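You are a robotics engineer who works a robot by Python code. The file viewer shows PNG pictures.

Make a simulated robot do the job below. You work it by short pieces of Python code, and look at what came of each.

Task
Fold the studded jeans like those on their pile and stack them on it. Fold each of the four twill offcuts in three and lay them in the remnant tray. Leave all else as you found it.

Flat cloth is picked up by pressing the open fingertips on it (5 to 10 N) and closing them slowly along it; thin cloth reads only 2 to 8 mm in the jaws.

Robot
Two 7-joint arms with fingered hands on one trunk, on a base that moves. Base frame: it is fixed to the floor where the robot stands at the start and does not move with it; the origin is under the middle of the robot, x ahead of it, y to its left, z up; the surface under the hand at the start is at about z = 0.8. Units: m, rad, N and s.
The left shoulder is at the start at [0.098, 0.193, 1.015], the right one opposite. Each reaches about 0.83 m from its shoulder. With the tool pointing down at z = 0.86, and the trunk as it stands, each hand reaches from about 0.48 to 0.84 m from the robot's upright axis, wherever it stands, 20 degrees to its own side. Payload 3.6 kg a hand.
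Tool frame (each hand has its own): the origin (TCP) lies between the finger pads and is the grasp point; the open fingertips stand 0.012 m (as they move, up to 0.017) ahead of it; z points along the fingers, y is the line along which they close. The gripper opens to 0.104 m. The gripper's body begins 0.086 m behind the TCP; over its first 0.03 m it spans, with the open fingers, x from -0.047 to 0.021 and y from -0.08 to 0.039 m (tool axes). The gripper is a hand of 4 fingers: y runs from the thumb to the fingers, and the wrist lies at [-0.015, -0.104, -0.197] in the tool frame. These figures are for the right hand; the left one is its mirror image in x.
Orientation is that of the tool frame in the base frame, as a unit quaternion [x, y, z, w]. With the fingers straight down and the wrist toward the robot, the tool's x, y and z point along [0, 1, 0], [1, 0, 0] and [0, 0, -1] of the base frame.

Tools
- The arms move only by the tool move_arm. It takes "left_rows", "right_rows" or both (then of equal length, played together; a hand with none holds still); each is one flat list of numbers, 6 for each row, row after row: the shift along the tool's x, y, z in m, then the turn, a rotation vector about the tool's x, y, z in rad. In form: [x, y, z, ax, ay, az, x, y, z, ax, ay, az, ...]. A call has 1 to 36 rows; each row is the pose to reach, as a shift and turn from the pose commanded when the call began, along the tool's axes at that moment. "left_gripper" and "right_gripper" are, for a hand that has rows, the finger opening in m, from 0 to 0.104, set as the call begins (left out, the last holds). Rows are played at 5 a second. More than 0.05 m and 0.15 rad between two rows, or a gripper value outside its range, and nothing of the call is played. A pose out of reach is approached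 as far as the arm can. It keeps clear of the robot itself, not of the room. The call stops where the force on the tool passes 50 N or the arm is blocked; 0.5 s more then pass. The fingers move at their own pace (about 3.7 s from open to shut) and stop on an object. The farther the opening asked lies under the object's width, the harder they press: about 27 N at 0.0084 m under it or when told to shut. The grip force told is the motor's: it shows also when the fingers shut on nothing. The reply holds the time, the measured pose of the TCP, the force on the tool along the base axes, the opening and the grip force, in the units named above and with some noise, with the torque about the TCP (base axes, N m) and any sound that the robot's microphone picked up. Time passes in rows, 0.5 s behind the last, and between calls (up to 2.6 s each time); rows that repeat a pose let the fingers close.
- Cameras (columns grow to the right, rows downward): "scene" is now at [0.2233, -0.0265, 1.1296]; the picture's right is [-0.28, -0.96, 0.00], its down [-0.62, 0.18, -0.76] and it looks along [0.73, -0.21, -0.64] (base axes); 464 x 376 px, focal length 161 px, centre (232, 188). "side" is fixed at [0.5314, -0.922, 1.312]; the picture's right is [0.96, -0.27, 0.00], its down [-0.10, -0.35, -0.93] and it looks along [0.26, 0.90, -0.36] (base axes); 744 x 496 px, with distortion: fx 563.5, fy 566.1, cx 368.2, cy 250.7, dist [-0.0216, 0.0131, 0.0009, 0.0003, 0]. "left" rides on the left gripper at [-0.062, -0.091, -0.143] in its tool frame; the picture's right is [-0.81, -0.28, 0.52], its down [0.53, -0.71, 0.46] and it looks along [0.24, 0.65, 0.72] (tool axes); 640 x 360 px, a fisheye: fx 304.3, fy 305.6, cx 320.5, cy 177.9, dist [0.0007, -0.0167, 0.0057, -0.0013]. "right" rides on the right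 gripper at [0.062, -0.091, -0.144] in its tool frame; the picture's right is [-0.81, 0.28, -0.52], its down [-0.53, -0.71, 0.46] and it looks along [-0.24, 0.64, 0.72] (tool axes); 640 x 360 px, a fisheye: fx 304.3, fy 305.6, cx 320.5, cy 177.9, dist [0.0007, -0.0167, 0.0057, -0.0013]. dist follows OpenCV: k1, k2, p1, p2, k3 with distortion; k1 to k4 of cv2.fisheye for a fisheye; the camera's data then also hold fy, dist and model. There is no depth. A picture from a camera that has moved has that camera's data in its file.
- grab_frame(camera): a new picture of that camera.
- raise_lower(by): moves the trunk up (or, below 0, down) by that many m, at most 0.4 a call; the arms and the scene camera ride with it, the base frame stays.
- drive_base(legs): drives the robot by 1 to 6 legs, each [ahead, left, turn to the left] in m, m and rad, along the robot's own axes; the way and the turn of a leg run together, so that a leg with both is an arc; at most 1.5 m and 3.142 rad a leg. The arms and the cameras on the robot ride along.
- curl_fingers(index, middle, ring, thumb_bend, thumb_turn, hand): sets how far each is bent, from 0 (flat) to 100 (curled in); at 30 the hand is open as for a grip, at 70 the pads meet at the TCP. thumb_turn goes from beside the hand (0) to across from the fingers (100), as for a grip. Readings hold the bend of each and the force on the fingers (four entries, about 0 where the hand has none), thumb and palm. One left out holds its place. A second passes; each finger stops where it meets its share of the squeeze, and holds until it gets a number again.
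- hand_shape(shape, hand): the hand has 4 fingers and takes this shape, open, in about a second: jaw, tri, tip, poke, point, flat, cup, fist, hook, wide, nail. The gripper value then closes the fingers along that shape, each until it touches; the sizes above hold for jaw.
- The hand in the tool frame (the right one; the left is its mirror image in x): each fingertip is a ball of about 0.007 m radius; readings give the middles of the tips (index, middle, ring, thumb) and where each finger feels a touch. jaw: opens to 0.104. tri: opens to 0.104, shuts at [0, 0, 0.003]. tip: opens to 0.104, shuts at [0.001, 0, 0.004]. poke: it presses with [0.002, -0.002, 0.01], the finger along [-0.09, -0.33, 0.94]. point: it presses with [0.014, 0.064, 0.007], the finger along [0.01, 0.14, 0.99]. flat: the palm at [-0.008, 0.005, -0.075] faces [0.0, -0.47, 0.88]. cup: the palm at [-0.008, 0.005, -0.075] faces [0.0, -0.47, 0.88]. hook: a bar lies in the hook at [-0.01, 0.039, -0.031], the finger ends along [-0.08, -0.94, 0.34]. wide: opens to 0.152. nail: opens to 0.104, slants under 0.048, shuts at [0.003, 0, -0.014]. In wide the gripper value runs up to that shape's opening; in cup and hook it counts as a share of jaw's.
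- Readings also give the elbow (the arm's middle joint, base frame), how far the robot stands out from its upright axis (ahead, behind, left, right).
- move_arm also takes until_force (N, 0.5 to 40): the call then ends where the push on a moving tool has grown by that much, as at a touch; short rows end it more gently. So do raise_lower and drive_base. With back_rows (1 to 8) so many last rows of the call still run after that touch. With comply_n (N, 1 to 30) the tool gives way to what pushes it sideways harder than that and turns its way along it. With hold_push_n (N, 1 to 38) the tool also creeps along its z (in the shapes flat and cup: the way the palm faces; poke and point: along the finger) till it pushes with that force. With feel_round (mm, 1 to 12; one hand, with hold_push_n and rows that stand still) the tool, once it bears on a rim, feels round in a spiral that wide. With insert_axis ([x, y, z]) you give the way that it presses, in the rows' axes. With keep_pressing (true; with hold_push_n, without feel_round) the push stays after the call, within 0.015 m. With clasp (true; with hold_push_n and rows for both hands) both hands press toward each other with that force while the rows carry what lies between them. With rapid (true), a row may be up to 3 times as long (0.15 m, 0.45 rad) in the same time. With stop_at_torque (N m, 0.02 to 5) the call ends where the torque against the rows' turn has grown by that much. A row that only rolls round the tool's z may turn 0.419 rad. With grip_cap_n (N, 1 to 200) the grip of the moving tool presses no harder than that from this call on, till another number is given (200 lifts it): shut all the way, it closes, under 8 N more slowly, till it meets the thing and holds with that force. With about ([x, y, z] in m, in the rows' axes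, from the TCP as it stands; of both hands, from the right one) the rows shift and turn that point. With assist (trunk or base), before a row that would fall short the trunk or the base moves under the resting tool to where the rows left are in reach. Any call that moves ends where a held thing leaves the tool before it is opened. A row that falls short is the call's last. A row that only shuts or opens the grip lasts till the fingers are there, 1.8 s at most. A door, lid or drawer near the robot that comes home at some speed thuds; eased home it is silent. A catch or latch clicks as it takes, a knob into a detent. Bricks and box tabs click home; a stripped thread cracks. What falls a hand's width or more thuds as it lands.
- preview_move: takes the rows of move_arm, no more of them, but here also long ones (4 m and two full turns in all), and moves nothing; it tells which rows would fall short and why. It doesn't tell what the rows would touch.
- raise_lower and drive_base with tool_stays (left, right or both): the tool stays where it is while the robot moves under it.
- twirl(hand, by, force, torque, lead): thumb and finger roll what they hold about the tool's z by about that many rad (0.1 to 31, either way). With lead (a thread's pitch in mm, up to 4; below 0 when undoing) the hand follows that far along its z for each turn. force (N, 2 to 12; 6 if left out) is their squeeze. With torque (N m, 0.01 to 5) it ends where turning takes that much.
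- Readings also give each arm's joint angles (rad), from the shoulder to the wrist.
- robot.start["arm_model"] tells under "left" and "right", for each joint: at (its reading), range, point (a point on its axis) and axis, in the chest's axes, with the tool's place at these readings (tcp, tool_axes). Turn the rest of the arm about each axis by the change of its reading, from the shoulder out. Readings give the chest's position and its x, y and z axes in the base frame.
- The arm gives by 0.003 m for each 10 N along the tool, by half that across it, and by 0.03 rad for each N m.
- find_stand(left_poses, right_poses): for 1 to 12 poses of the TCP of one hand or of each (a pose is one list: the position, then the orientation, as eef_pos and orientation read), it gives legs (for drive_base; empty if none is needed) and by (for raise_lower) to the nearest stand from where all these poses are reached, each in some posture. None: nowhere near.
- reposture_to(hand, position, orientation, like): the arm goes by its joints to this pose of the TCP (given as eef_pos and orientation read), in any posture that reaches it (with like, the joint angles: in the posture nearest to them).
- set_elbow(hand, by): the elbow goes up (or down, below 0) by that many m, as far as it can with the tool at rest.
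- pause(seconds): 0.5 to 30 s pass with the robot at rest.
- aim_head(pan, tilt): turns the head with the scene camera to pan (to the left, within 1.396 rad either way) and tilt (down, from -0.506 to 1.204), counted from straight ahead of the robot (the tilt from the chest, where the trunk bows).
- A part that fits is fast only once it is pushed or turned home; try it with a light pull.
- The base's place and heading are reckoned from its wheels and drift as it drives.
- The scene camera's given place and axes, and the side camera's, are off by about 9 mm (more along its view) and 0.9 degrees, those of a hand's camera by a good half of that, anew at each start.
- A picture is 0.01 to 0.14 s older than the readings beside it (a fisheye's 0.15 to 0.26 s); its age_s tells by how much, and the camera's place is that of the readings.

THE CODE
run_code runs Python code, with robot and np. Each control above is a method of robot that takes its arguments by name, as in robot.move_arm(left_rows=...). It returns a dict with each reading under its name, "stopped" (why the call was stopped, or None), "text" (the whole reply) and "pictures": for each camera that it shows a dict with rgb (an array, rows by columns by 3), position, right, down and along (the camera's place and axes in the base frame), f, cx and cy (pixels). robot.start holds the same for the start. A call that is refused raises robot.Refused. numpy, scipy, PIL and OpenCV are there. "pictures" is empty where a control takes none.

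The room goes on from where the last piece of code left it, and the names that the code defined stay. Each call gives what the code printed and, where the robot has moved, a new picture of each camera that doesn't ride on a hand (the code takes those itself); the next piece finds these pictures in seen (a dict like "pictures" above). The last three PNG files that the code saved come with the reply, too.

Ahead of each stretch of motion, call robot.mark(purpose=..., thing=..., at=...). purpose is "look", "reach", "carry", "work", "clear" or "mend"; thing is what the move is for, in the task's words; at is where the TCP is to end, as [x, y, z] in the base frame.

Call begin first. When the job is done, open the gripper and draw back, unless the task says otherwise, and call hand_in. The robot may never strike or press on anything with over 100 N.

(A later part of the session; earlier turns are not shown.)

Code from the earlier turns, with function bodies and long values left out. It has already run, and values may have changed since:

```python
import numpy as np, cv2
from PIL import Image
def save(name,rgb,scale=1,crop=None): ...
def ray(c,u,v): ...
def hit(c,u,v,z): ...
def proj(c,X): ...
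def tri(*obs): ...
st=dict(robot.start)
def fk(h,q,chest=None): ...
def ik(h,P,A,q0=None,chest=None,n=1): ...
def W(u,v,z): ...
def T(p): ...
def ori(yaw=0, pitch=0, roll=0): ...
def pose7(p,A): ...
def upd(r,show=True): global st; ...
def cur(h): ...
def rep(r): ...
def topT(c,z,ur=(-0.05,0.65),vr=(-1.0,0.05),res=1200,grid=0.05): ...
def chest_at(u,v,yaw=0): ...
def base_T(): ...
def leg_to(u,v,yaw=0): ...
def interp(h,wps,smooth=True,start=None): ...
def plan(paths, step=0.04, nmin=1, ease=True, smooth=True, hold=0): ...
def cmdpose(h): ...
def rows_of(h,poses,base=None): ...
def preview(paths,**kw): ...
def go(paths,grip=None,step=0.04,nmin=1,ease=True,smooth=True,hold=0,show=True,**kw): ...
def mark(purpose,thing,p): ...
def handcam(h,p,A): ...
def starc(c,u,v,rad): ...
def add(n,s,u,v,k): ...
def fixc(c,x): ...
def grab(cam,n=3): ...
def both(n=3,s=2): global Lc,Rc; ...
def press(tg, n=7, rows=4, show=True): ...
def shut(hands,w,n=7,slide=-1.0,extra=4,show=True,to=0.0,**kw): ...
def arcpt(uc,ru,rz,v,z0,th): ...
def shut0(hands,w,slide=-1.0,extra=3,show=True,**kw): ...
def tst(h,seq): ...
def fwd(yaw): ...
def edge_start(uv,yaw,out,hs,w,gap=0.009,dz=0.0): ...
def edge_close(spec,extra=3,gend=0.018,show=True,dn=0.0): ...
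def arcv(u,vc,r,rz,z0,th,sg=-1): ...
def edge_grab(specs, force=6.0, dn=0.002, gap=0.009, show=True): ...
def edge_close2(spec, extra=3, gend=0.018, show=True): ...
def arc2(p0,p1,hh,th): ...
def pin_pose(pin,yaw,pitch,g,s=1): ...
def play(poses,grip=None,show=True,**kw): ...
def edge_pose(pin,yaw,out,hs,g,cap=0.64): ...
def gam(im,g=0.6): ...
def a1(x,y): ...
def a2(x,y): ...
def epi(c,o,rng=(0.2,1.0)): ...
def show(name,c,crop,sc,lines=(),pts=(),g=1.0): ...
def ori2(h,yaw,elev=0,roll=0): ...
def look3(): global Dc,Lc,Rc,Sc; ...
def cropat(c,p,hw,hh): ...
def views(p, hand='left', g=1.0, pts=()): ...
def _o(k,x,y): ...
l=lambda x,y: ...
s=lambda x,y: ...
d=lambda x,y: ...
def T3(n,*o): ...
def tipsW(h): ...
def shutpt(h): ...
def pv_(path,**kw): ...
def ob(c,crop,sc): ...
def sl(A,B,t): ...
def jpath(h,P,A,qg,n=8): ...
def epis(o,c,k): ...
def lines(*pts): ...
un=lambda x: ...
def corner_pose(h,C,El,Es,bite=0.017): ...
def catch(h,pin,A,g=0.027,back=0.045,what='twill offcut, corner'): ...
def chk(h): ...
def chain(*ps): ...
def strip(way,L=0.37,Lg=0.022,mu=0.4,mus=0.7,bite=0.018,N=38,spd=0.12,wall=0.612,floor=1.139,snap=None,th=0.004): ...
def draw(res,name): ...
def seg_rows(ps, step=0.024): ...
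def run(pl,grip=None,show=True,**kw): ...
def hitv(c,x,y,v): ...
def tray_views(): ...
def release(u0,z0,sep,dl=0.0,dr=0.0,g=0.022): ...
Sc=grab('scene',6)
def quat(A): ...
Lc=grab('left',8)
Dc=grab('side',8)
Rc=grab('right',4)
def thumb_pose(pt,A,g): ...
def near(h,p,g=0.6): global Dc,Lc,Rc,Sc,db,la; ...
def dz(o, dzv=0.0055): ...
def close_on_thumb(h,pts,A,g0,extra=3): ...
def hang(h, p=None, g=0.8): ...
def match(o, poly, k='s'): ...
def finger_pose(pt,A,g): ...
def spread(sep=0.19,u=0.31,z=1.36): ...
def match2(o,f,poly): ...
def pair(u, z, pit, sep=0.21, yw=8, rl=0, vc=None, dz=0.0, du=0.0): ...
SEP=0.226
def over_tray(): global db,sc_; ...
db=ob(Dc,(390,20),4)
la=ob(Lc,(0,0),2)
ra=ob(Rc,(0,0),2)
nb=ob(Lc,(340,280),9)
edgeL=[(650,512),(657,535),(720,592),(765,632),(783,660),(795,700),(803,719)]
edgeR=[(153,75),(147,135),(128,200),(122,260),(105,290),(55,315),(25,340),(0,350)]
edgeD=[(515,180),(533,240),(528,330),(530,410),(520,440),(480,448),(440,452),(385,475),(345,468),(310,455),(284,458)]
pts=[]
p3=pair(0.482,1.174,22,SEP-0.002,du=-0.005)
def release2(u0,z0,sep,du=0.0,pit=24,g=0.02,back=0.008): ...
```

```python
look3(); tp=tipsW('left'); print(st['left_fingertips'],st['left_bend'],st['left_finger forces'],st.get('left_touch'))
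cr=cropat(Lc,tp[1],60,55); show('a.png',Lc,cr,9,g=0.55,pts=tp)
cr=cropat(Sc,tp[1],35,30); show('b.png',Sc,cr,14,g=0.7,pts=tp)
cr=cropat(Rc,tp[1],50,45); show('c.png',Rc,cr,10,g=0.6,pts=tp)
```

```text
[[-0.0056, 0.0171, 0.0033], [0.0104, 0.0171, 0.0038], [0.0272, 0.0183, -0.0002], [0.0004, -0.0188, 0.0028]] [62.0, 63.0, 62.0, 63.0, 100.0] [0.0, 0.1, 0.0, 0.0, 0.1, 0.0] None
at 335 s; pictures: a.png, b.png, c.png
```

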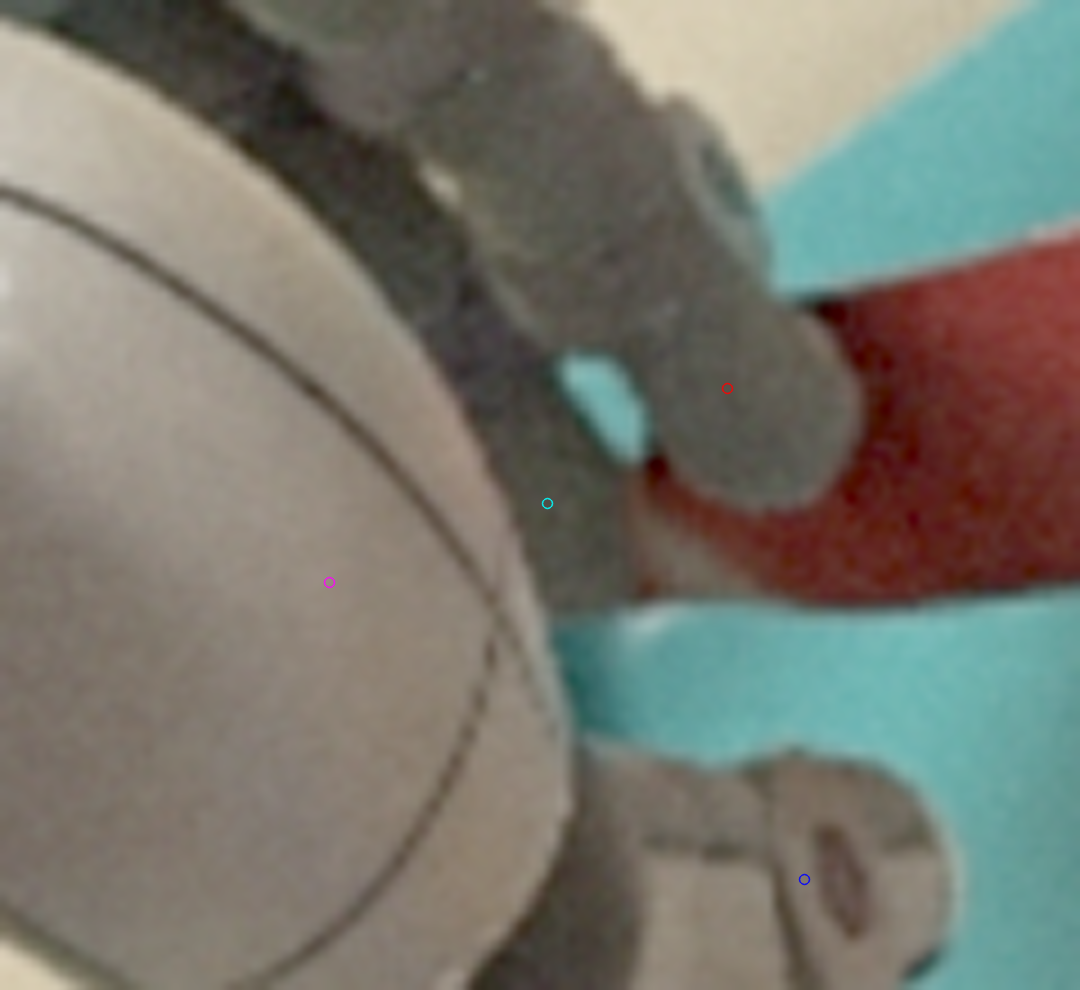

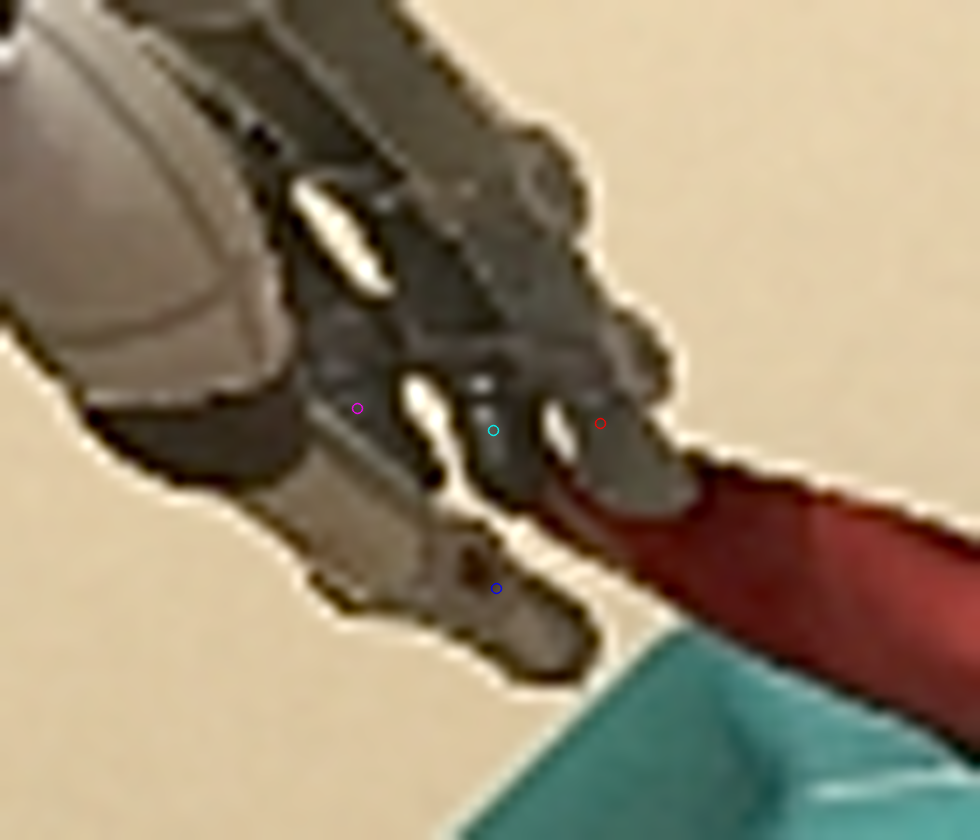

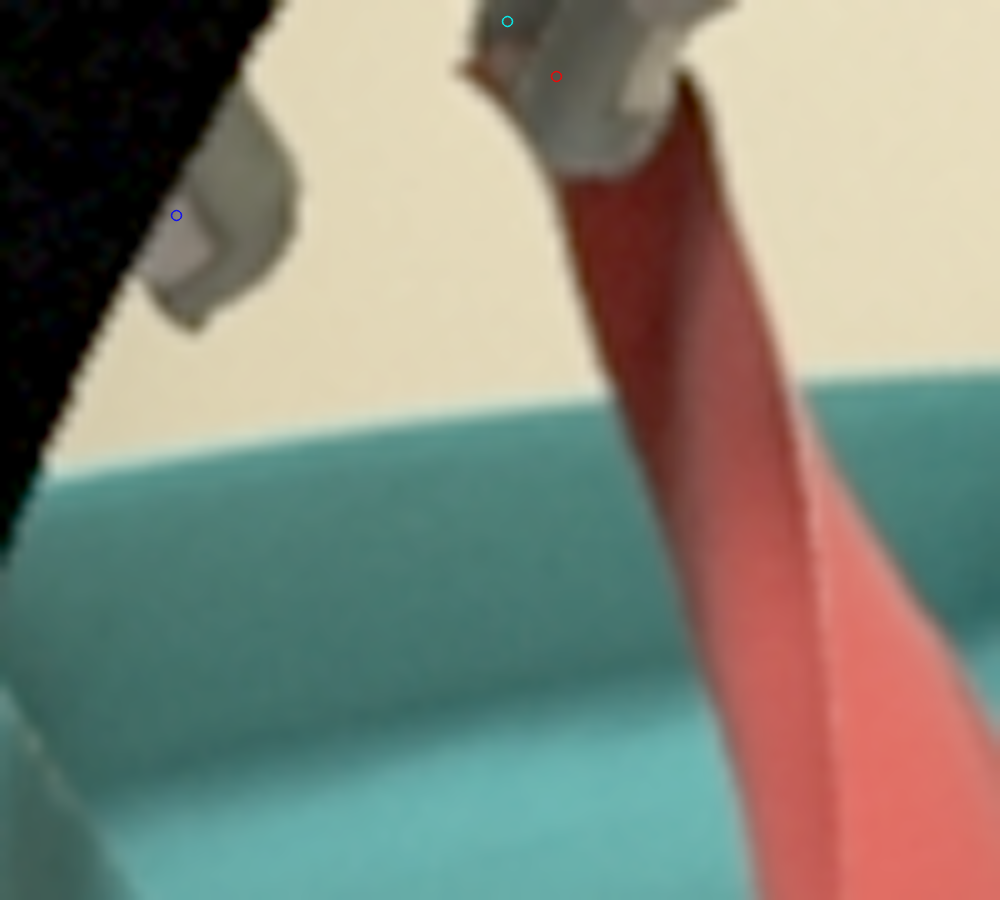

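```python
mark('mend','red twill offcut, dragged askew',W(0.30,-0.32,1.40))
upd(robot.move_arm(left_rows=[0.]*18,left_gripper=0.0)); print(st['left_fingertips'])
path={'left':[(W(0.48,-0.24,1.35),ori(-10,36)),(W(0.49,-0.29,1.49),ori(-15,50)),(W(0.455,-0.31,1.615),ori(-20,60,-5))],
      'right':[(W(0.375,-0.51,1.265),ori(15,28,5)),(W(0.33,-0.53,1.245),ori(30,30,15)),(W(0.30,-0.54,1.21),ori(45,30,28))]}
n,t=pv_(path,step=0.03); print(n,t)
if 'every row' in t:
    go(path,step=0.03); look3(); show('a.png',Dc,(390,0,700,250),4,g=0.6); save('b.png',gam(Rc['rgb'],0.8),2)
```

```text
t 338.5 stopped: None
  left uvz [ 0.421 -0.198  1.259] F [-0.9, 1.1, -0.5] w 0.0 g 3.5 q [1.67, 0.73, -0.71, 1.86, 0.81, -1.48, 0.65] elb [0.11 0.02 1.21]
  right uvz [ 0.432 -0.482  1.259] F [0.3, 0.5, -0.4] w 0.0208 g 0.0 q [1.68, 0.54, -0.72, 1.81, 0.68, -1.56, 0.68] elb [ 0.15 -0.71  1.2 ]
   ['left_mean force: [-0.79, 1.09, -0.48]', 'right_mean force: [0.31, 0.53, -0.44]', "left joints allow a turn about the tool's z of: [2.269, -2.793]"]
[[-0.006, 0.0044, 0.0039], [0.0109, 0.0025, 0.0042], [0.0279, 0.0047, 0.0001], [0.0018, -0.0055, 0.0029]]
14 every row is in reach
t 341.8 stopped: None
  left uvz [ 0.455 -0.31   1.616] F [-2.4, 3.2, 0.8] w 0.0 g 3.1 q [2.25, 0.27, -0.6, 1.13, 0.81, -1.03, 0.32] elb [ 0.15 -0.11  1.37]
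  right uvz [ 0.3  -0.54  1.21] F [0.1, -0.5, -0.4] w 0.0208 g 0.1 q [1.09, 0.86, -0.16, 1.8, 1.89, -1.29, -0.14] elb [ 0.04 -0.8   1.12]
   ["left joints allow a turn about the tool's z of: [0.698, -1.396]", "right joints allow a turn about the tool's z of: [3.665, -1.745]"]
  err left [-0.0005  0.0003  0.0009] 0.002
  err right [-0.0003  0.0001  0.0001] 0.009
at 342 s; pictures: scene, side, a.png, b.png
```

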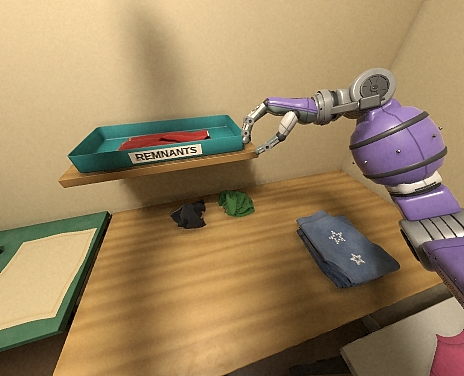

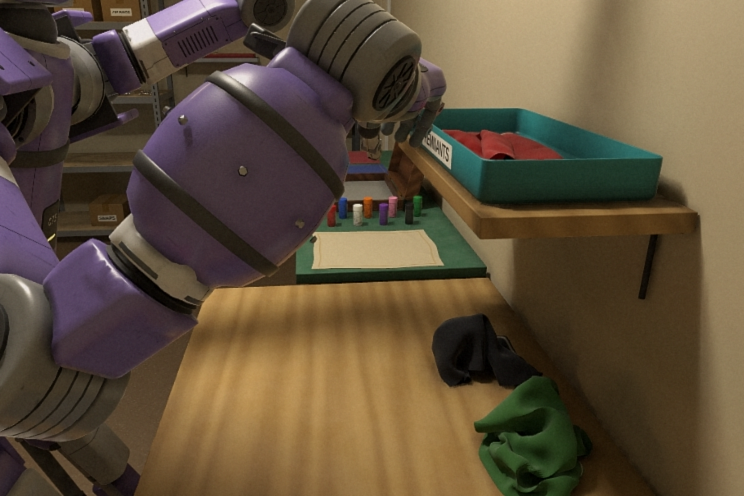

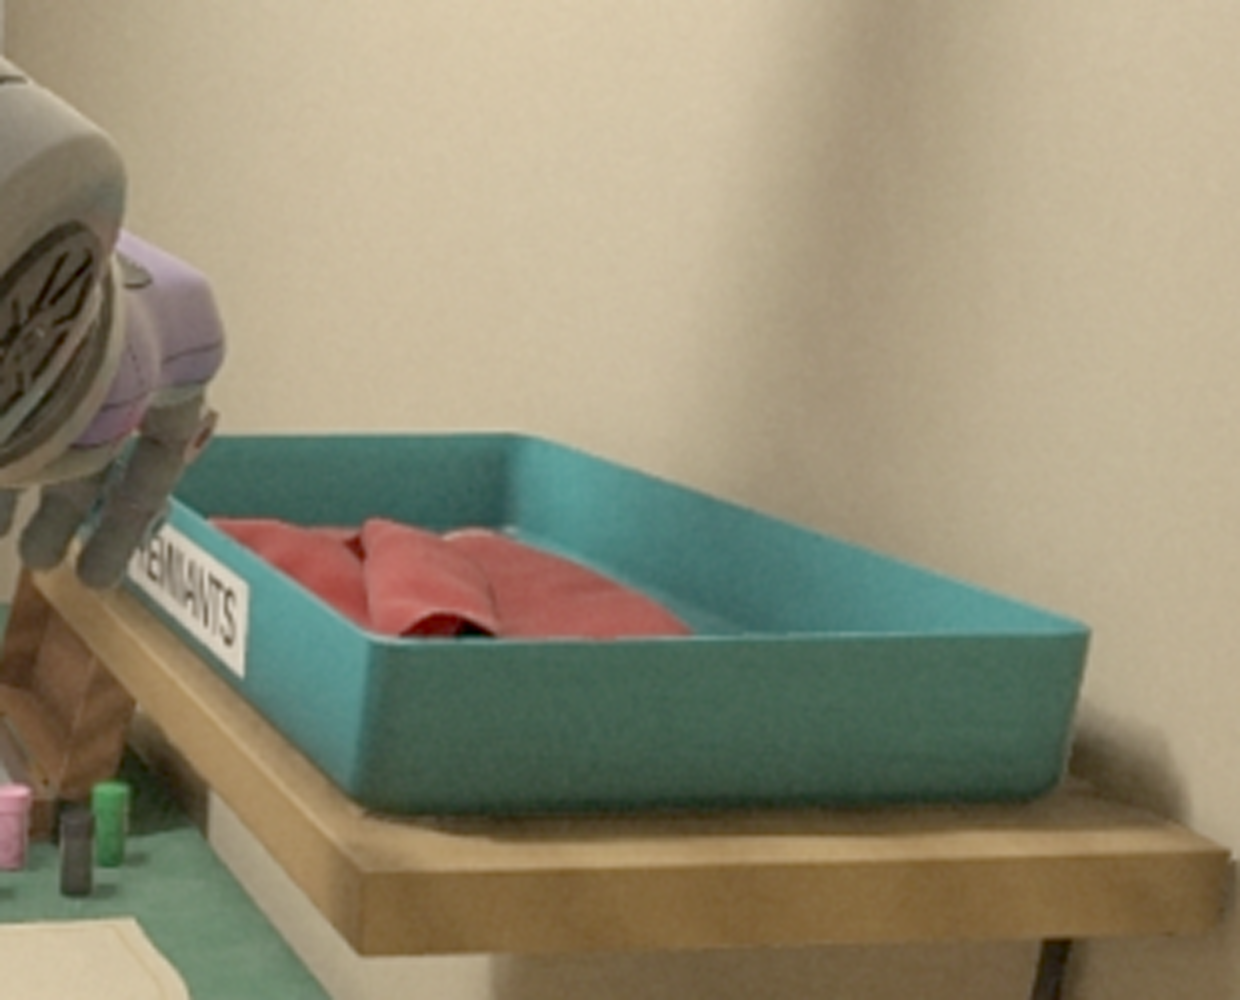

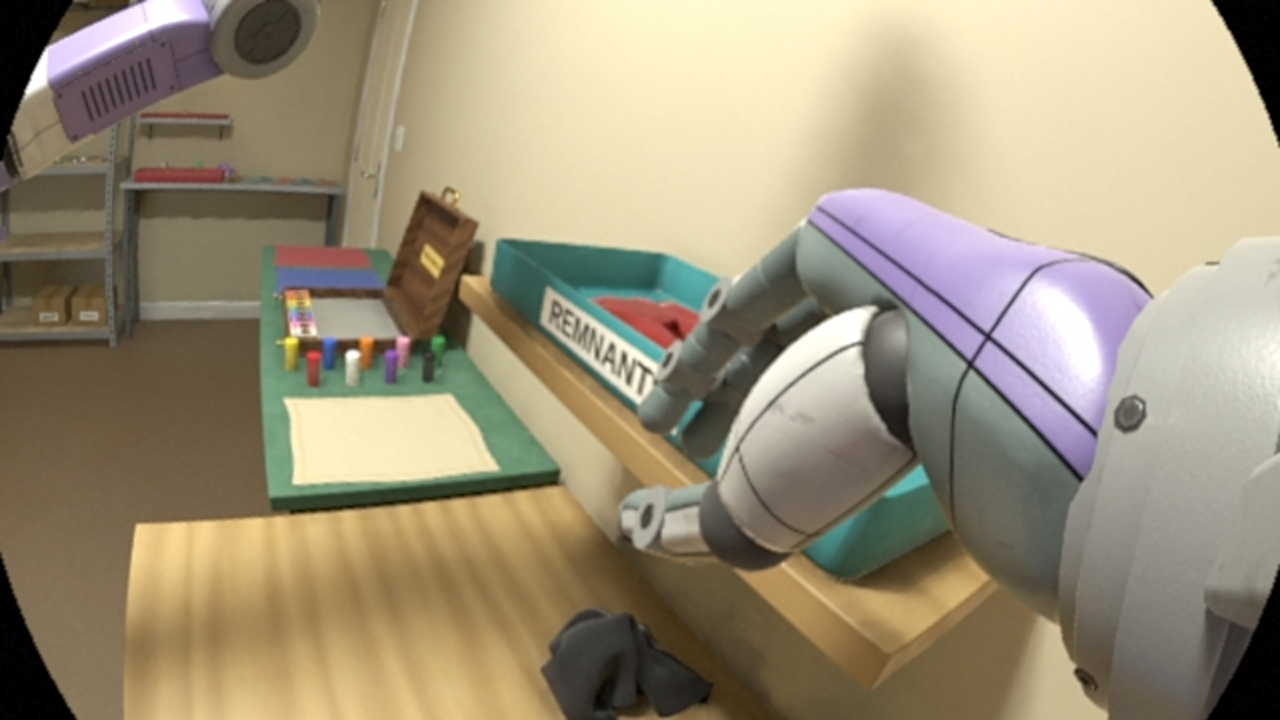

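```python
e=pair(0.445,1.275,12,0.27)
path={'left':[(W(0.45,-0.25,1.42),ori(-12,32)),e['left']],'right':[(W(0.36,-0.51,1.26),ori(25,22,12)),e['right']]}
n,t=pv_(path,step=0.04); print(n,t)
mark('mend','red twill offcut, rumpled in the tray',e['left'][0])
go(path,grip={'left':0.03,'right':0.03},step=0.04,hold=1); tray_views()
```

```text
9 every row is in reach
t 344.2 stopped: None
  left uvz [ 0.446 -0.206  1.277] F [-0.3, 0.5, -0.3] w 0.0288 g 0.2 q [1.86, 0.57, -0.78, 1.52, 0.92, -1.61, 0.52] elb [ 0.15 -0.03  1.25]
  right uvz [ 0.445 -0.475  1.277] F [0.3, 0.5, -0.4] w 0.0301 g 0.1 q [1.9, 0.45, -0.84, 1.49, 0.88, -1.64, 0.61] elb [ 0.16 -0.68  1.26]
   ["left joints allow a turn about the tool's z of: [1.396, -1.92]", "right joints allow a turn about the tool's z of: [1.745, -1.396]"]
  err left [ 0.0013 -0.0006 -0.0011] 0.007
  err right [ 0.0006 -0.0003 -0.0011] 0.011
at 344 s; pictures: scene, side, a.png, b.png, c.png
```

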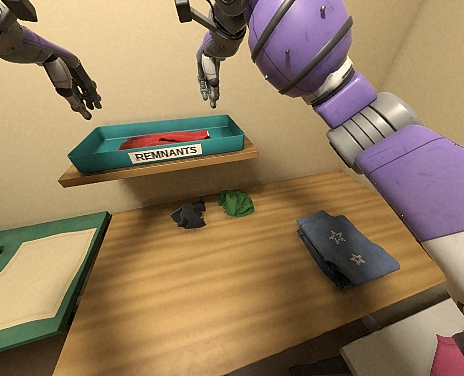

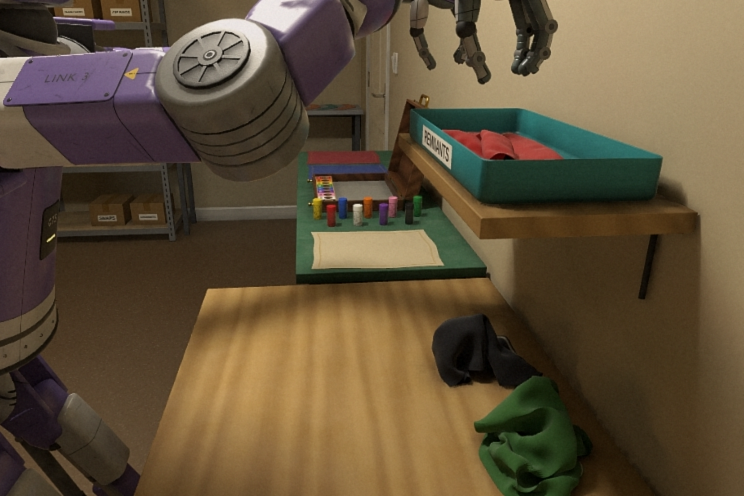

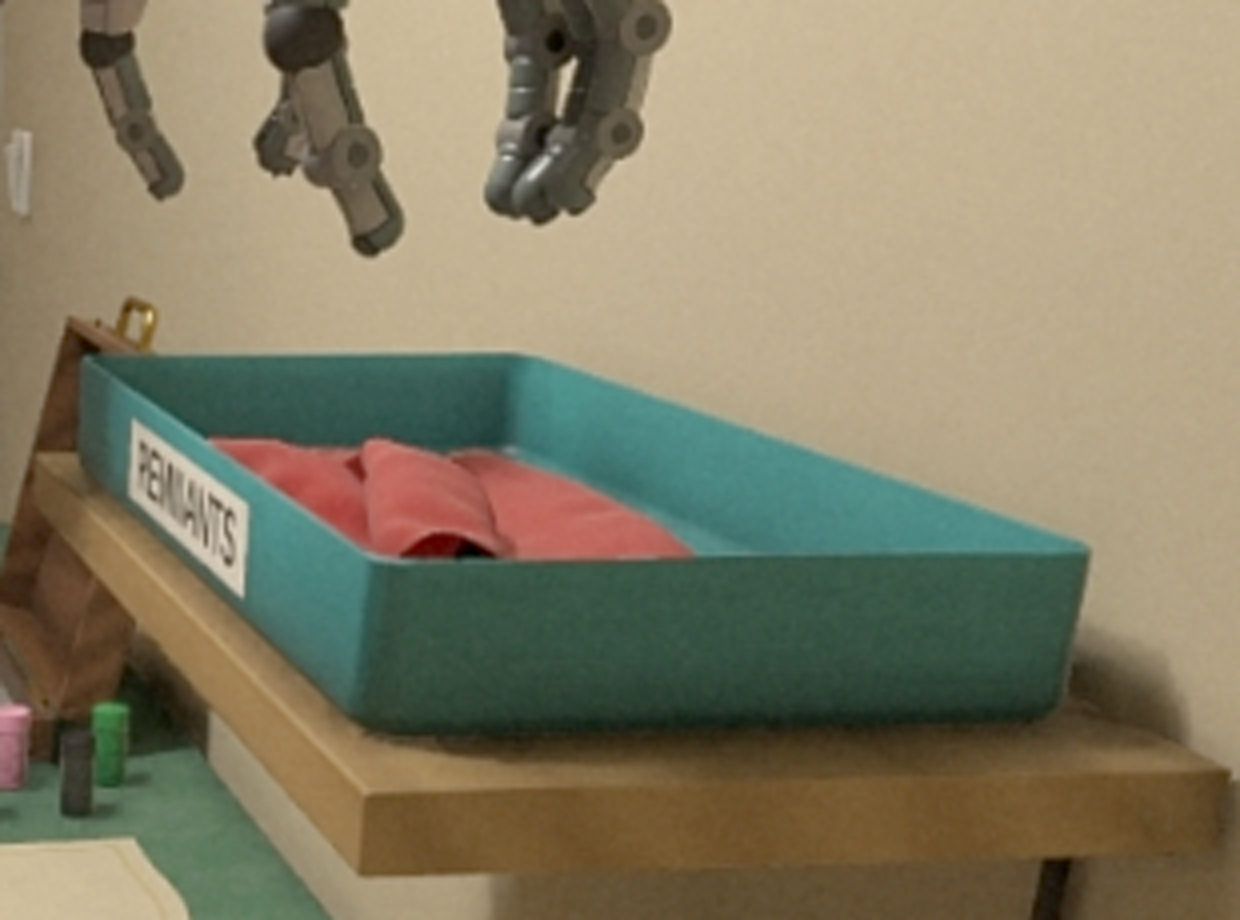

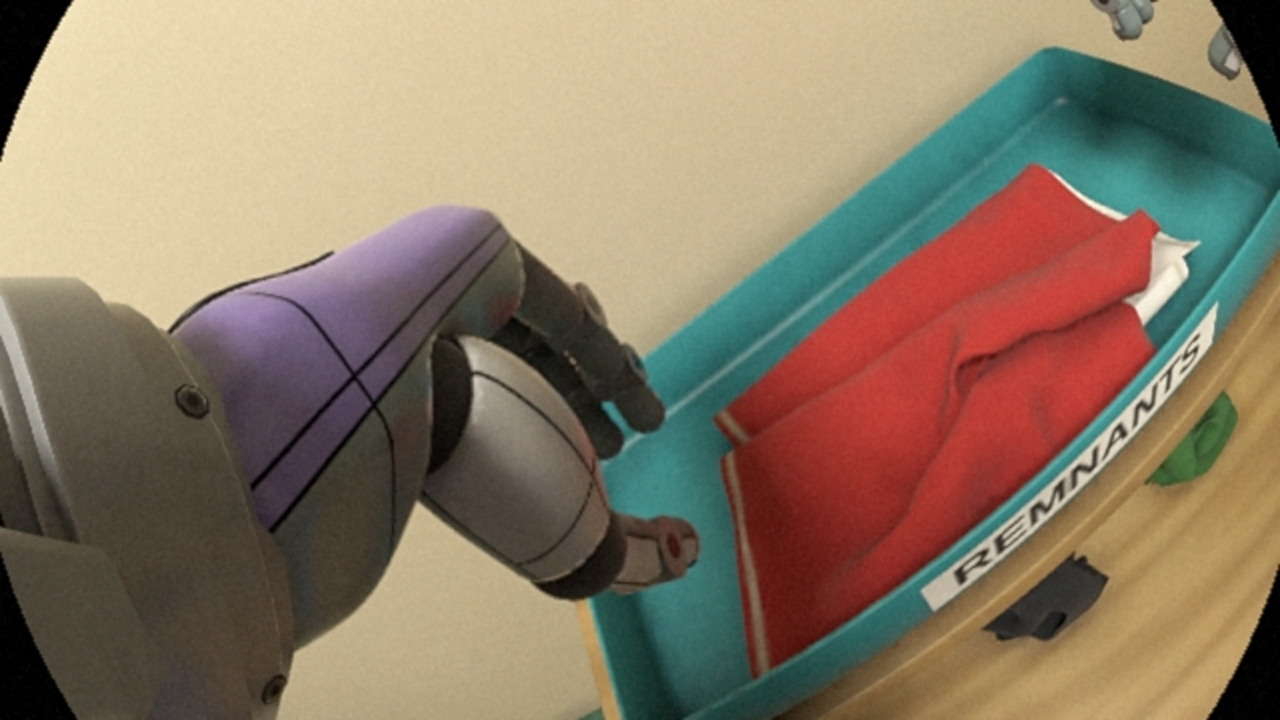

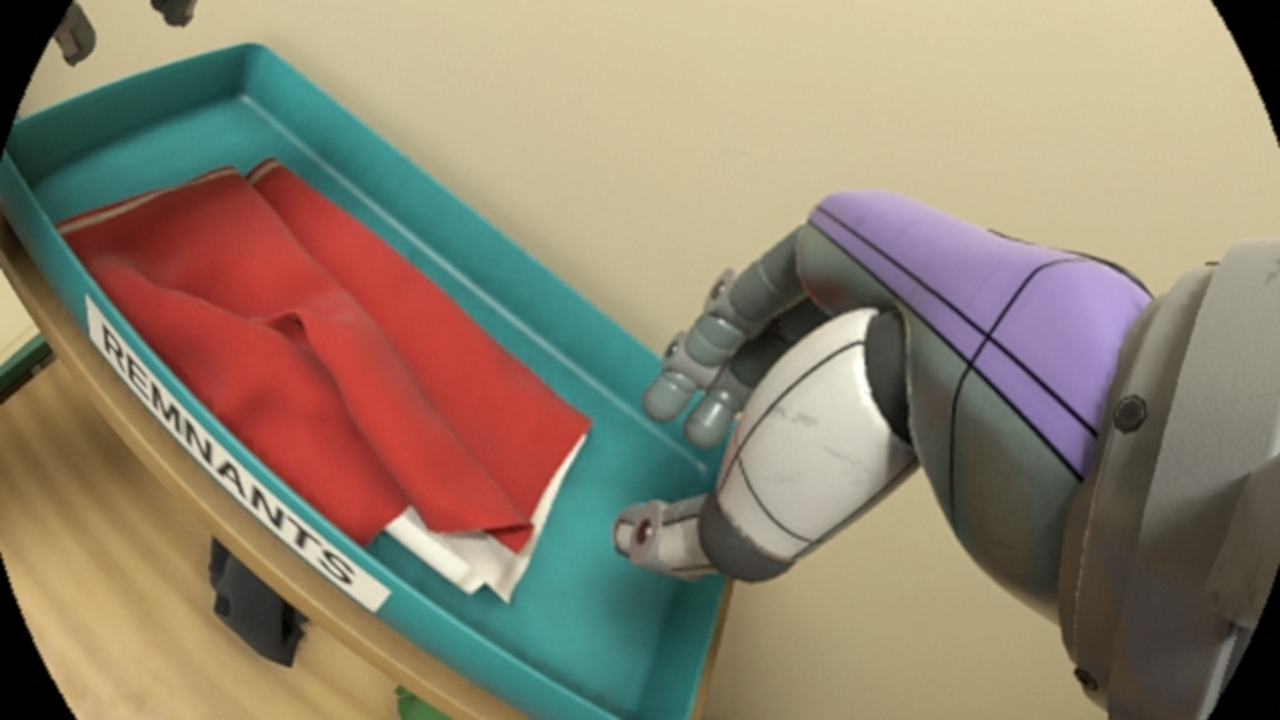

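```python
Lc=grab('left',6); Rc=grab('right',6); Dc=grab('side',4)
a=topT(Lc,1.16,(0.39,0.63),(-0.57,-0.11),2200,0.05); b=topT(Rc,1.16,(0.39,0.63),(-0.57,-0.11),2200,0.05)
Image.fromarray(gam(np.vstack([a,b]),0.7)).save('a.png')
la=ob(Lc,(0,0),2); ra=ob(Rc,(0,0),2)
for nm,p,q in [('S1',(713,417),(272,158)),('P2',(1035,163),(592,425)),('fold2 left',(722,457),(232,167)),('roll right',(1143,210),(530,522)),('fold1 right',(1159,228),(517,553)),('P1 side',(1135,305),(385,522)),('pleat',(965,362),(297,315)),('white corner',(1200,243),(509,602))]:
    T3(nm,la(*p),ra(*q))
show('b.png',Lc,(340,190,420,260),12,g=0.6); show('c.png',Rc,(230,190,320,310),9,g=0.7)
```

```text
S1 [ 0.566 -0.214  1.158] [0.0001, 0.0001]
P2 [ 0.569 -0.473  1.152] [0.0001, 0.0001]
fold2 left [ 0.537 -0.208  1.159] [0.0, 0.0]
roll right [ 0.478 -0.468  1.165] [0.001, 0.001]
fold1 right [ 0.468 -0.472  1.154] [0.0002, 0.0002]
P1 side [ 0.442 -0.415  1.159] [0.0038, 0.0038]
pleat [ 0.475 -0.326  1.181] [0.0009, 0.0009]
white corner [ 0.445 -0.48   1.152] [0.0004, 0.0004]
at 344 s; pictures: a.png, b.png, c.png
```

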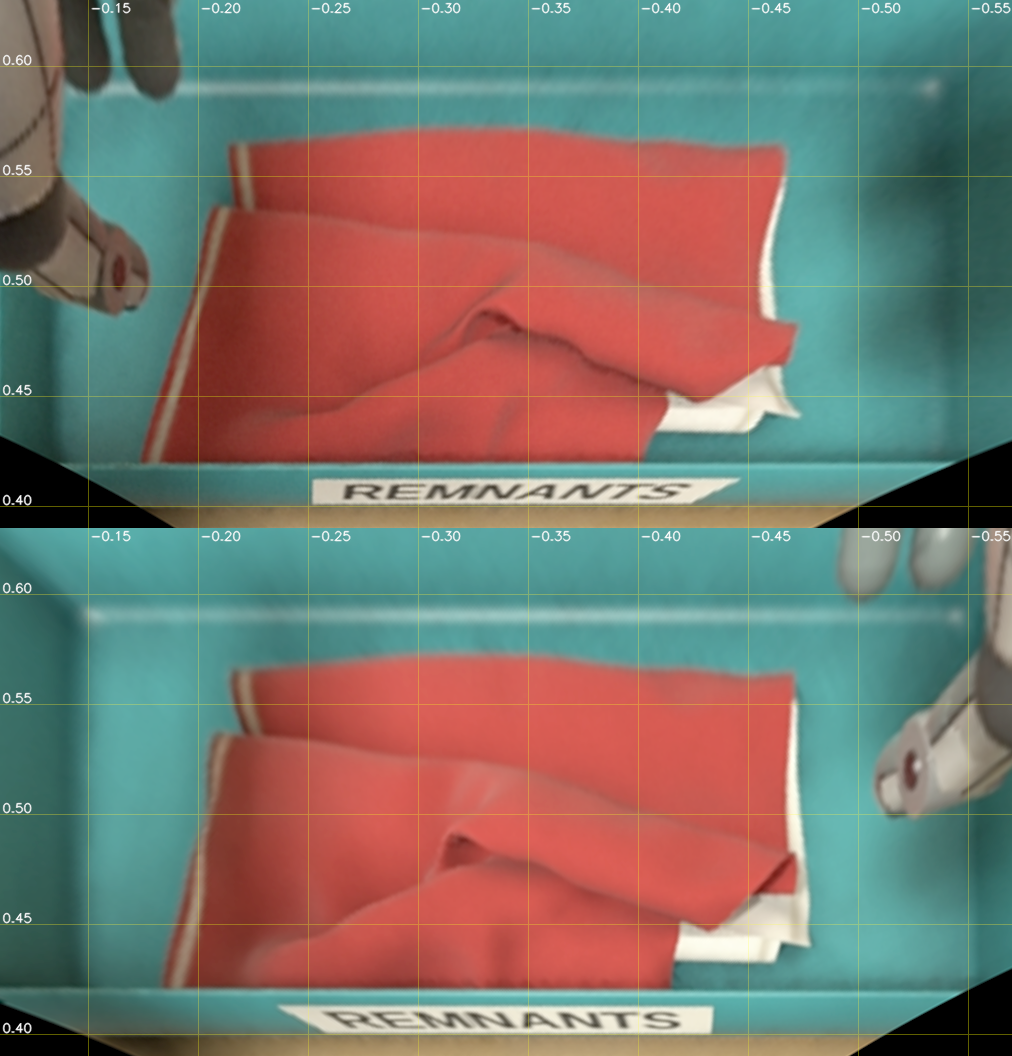

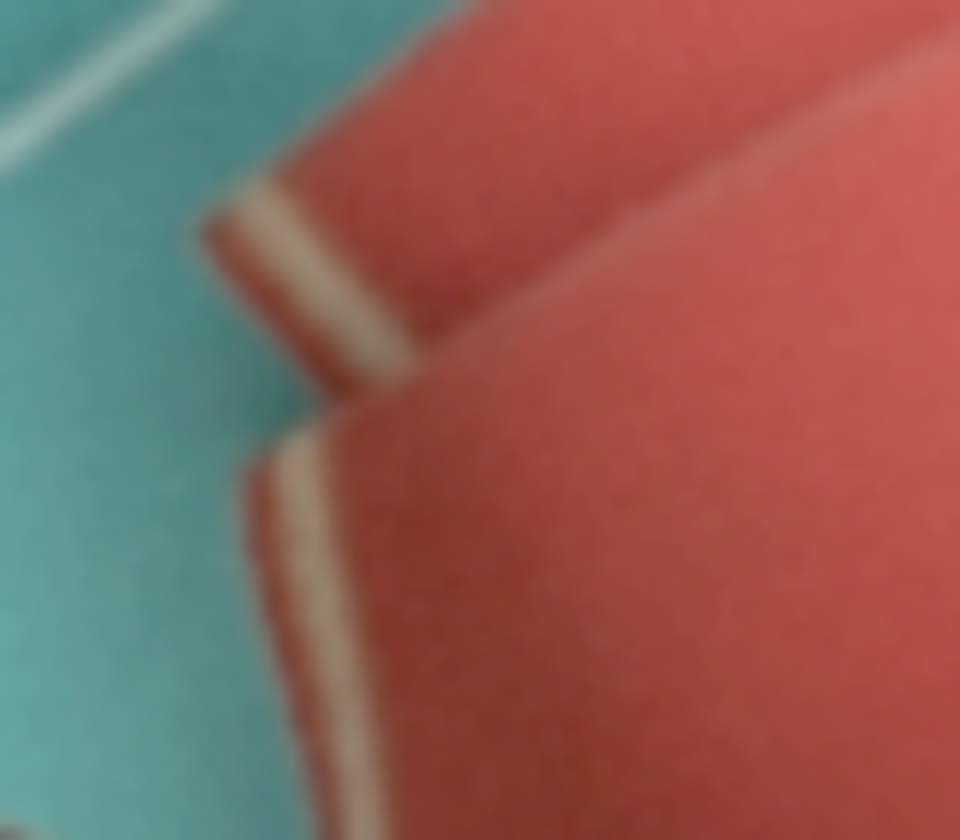

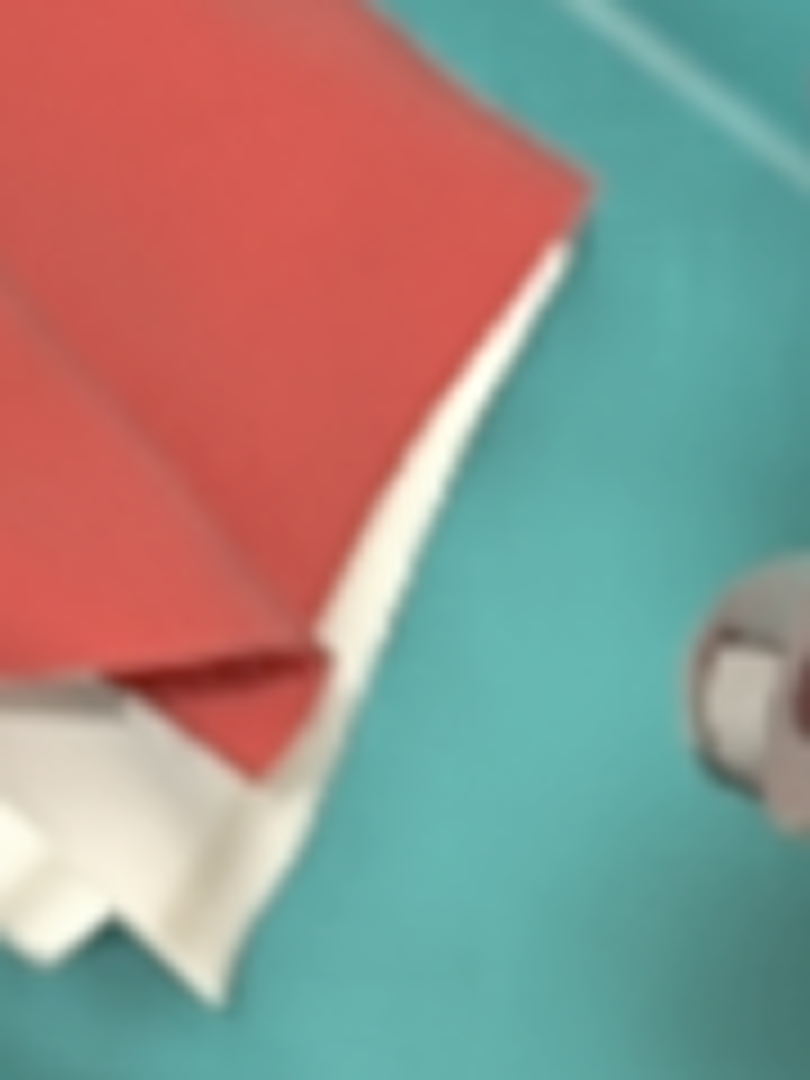

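```python
A=ori(-10,8); tg=W(0.473,-0.42,1.1715)
path={'left':[(W(0.46,-0.33,1.25),ori(-10,10)),(tg+[0,0,0.035],A),(tg,A)],
      'right':[(W(0.37,-0.56,1.27),ori(20,22,10)),(W(0.31,-0.60,1.24),ori(35,28,20)),(W(0.30,-0.60,1.22),ori(40,30,25))]}
n,t=pv_(path,step=0.025); print(n,t)
if 'every row' in t:
    mark('mend','red twill offcut, rumpled in the tray',tg)
    go(path,grip={'left':0.046},step=0.025,hold=1)
    near('left',tg)
```

```text
13 every row is in reach
t 347.2 stopped: None
  left uvz [ 0.473 -0.42   1.172] F [-0.2, 0.5, -0.1] w 0.0438 g 0.1 q [1.82, 0.09, -1.03, 1.21, 0.7, -1.47, 0.74] elb [ 0.19 -0.17  1.23]
  right uvz [ 0.301 -0.599  1.22 ] F [0.5, -0.3, -0.5] w 0.0301 g 0.1 q [1.03, 1.02, -0.09, 1.78, 1.97, -1.25, -0.2] elb [ 0.   -0.83  1.14]
   ["left joints allow a turn about the tool's z of: [1.222, -1.047]", "right joints allow a turn about the tool's z of: [3.665, -1.571]"]
  err left [-0.0005  0.0001  0.0002] 0.007
  err right [ 0.0008  0.0009 -0.0001] 0.008
[array([ 0.501, -0.431,  1.171]), array([ 0.504, -0.414,  1.172]), array([ 0.506, -0.397,  1.176]), array([ 0.443, -0.415,  1.164])]
at 347 s; pictures: scene, side, a.png, b.png
```

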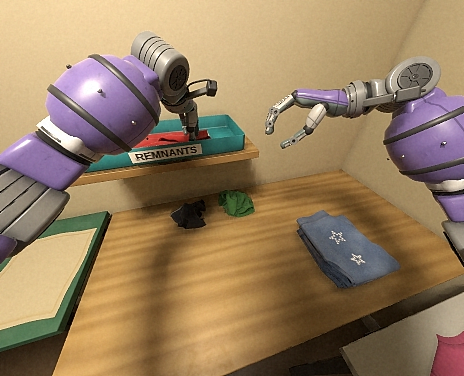

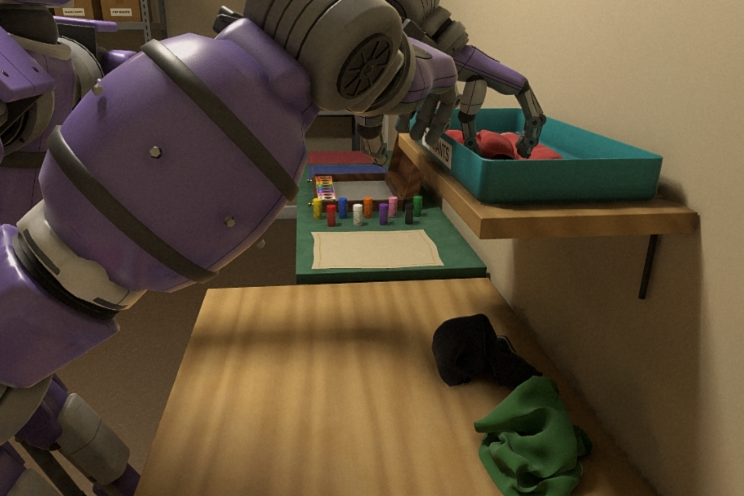

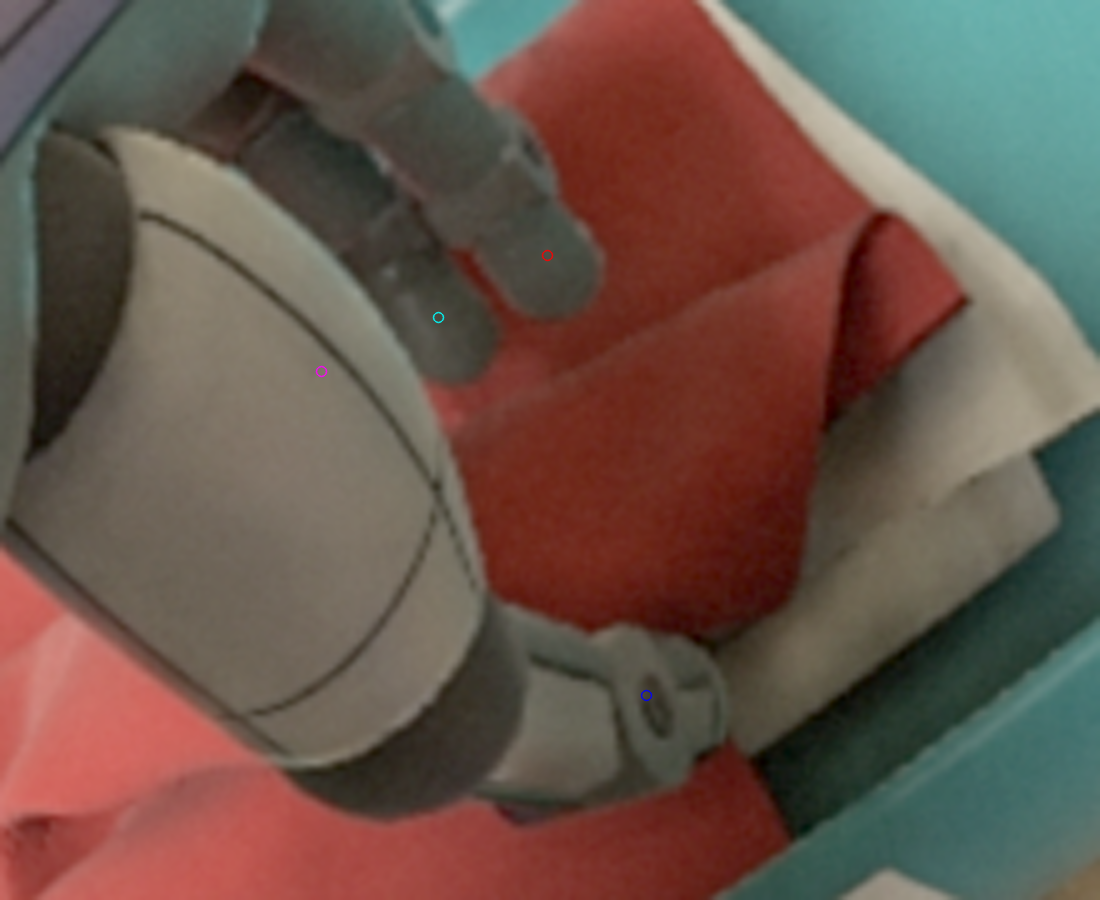

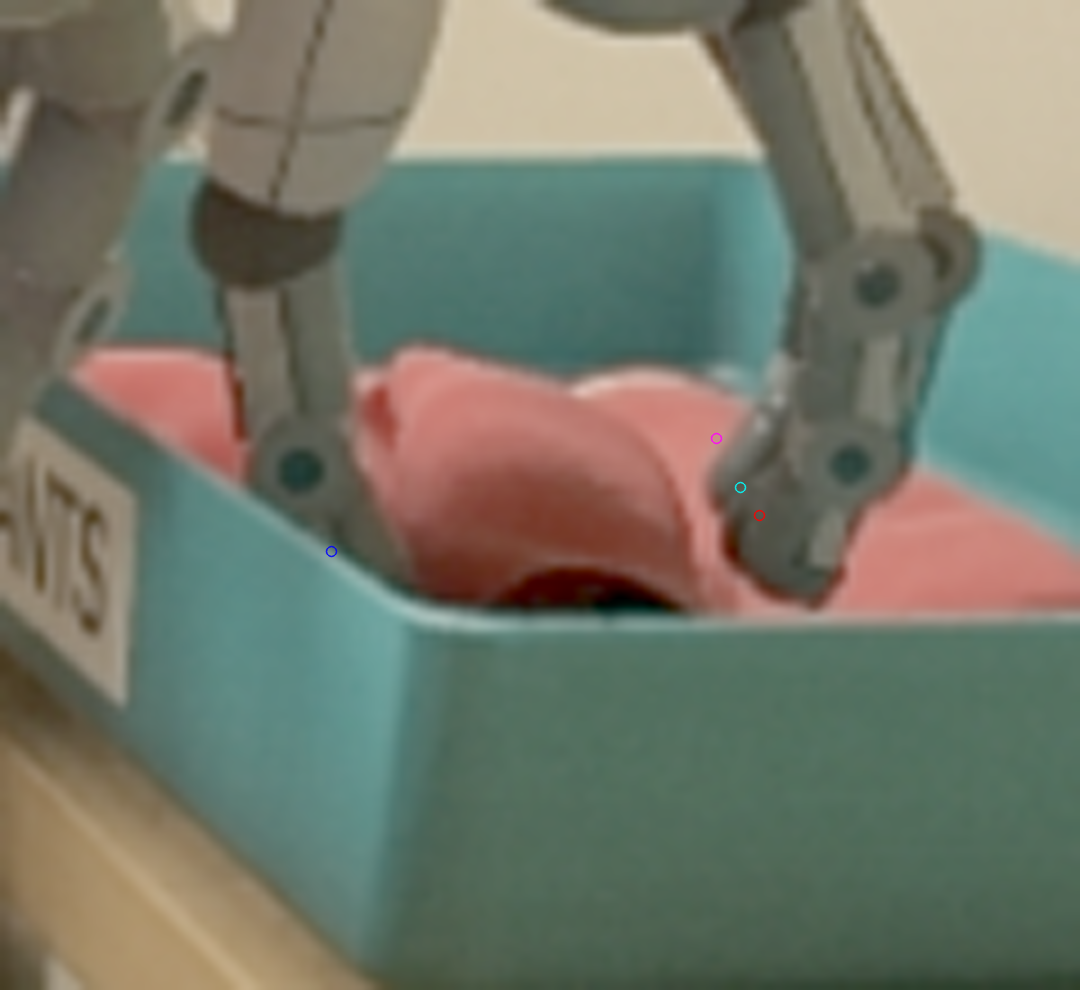

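```python
import inspect
tray_views()
```

```text
at 347 s; pictures: a.png, b.png, c.png
```

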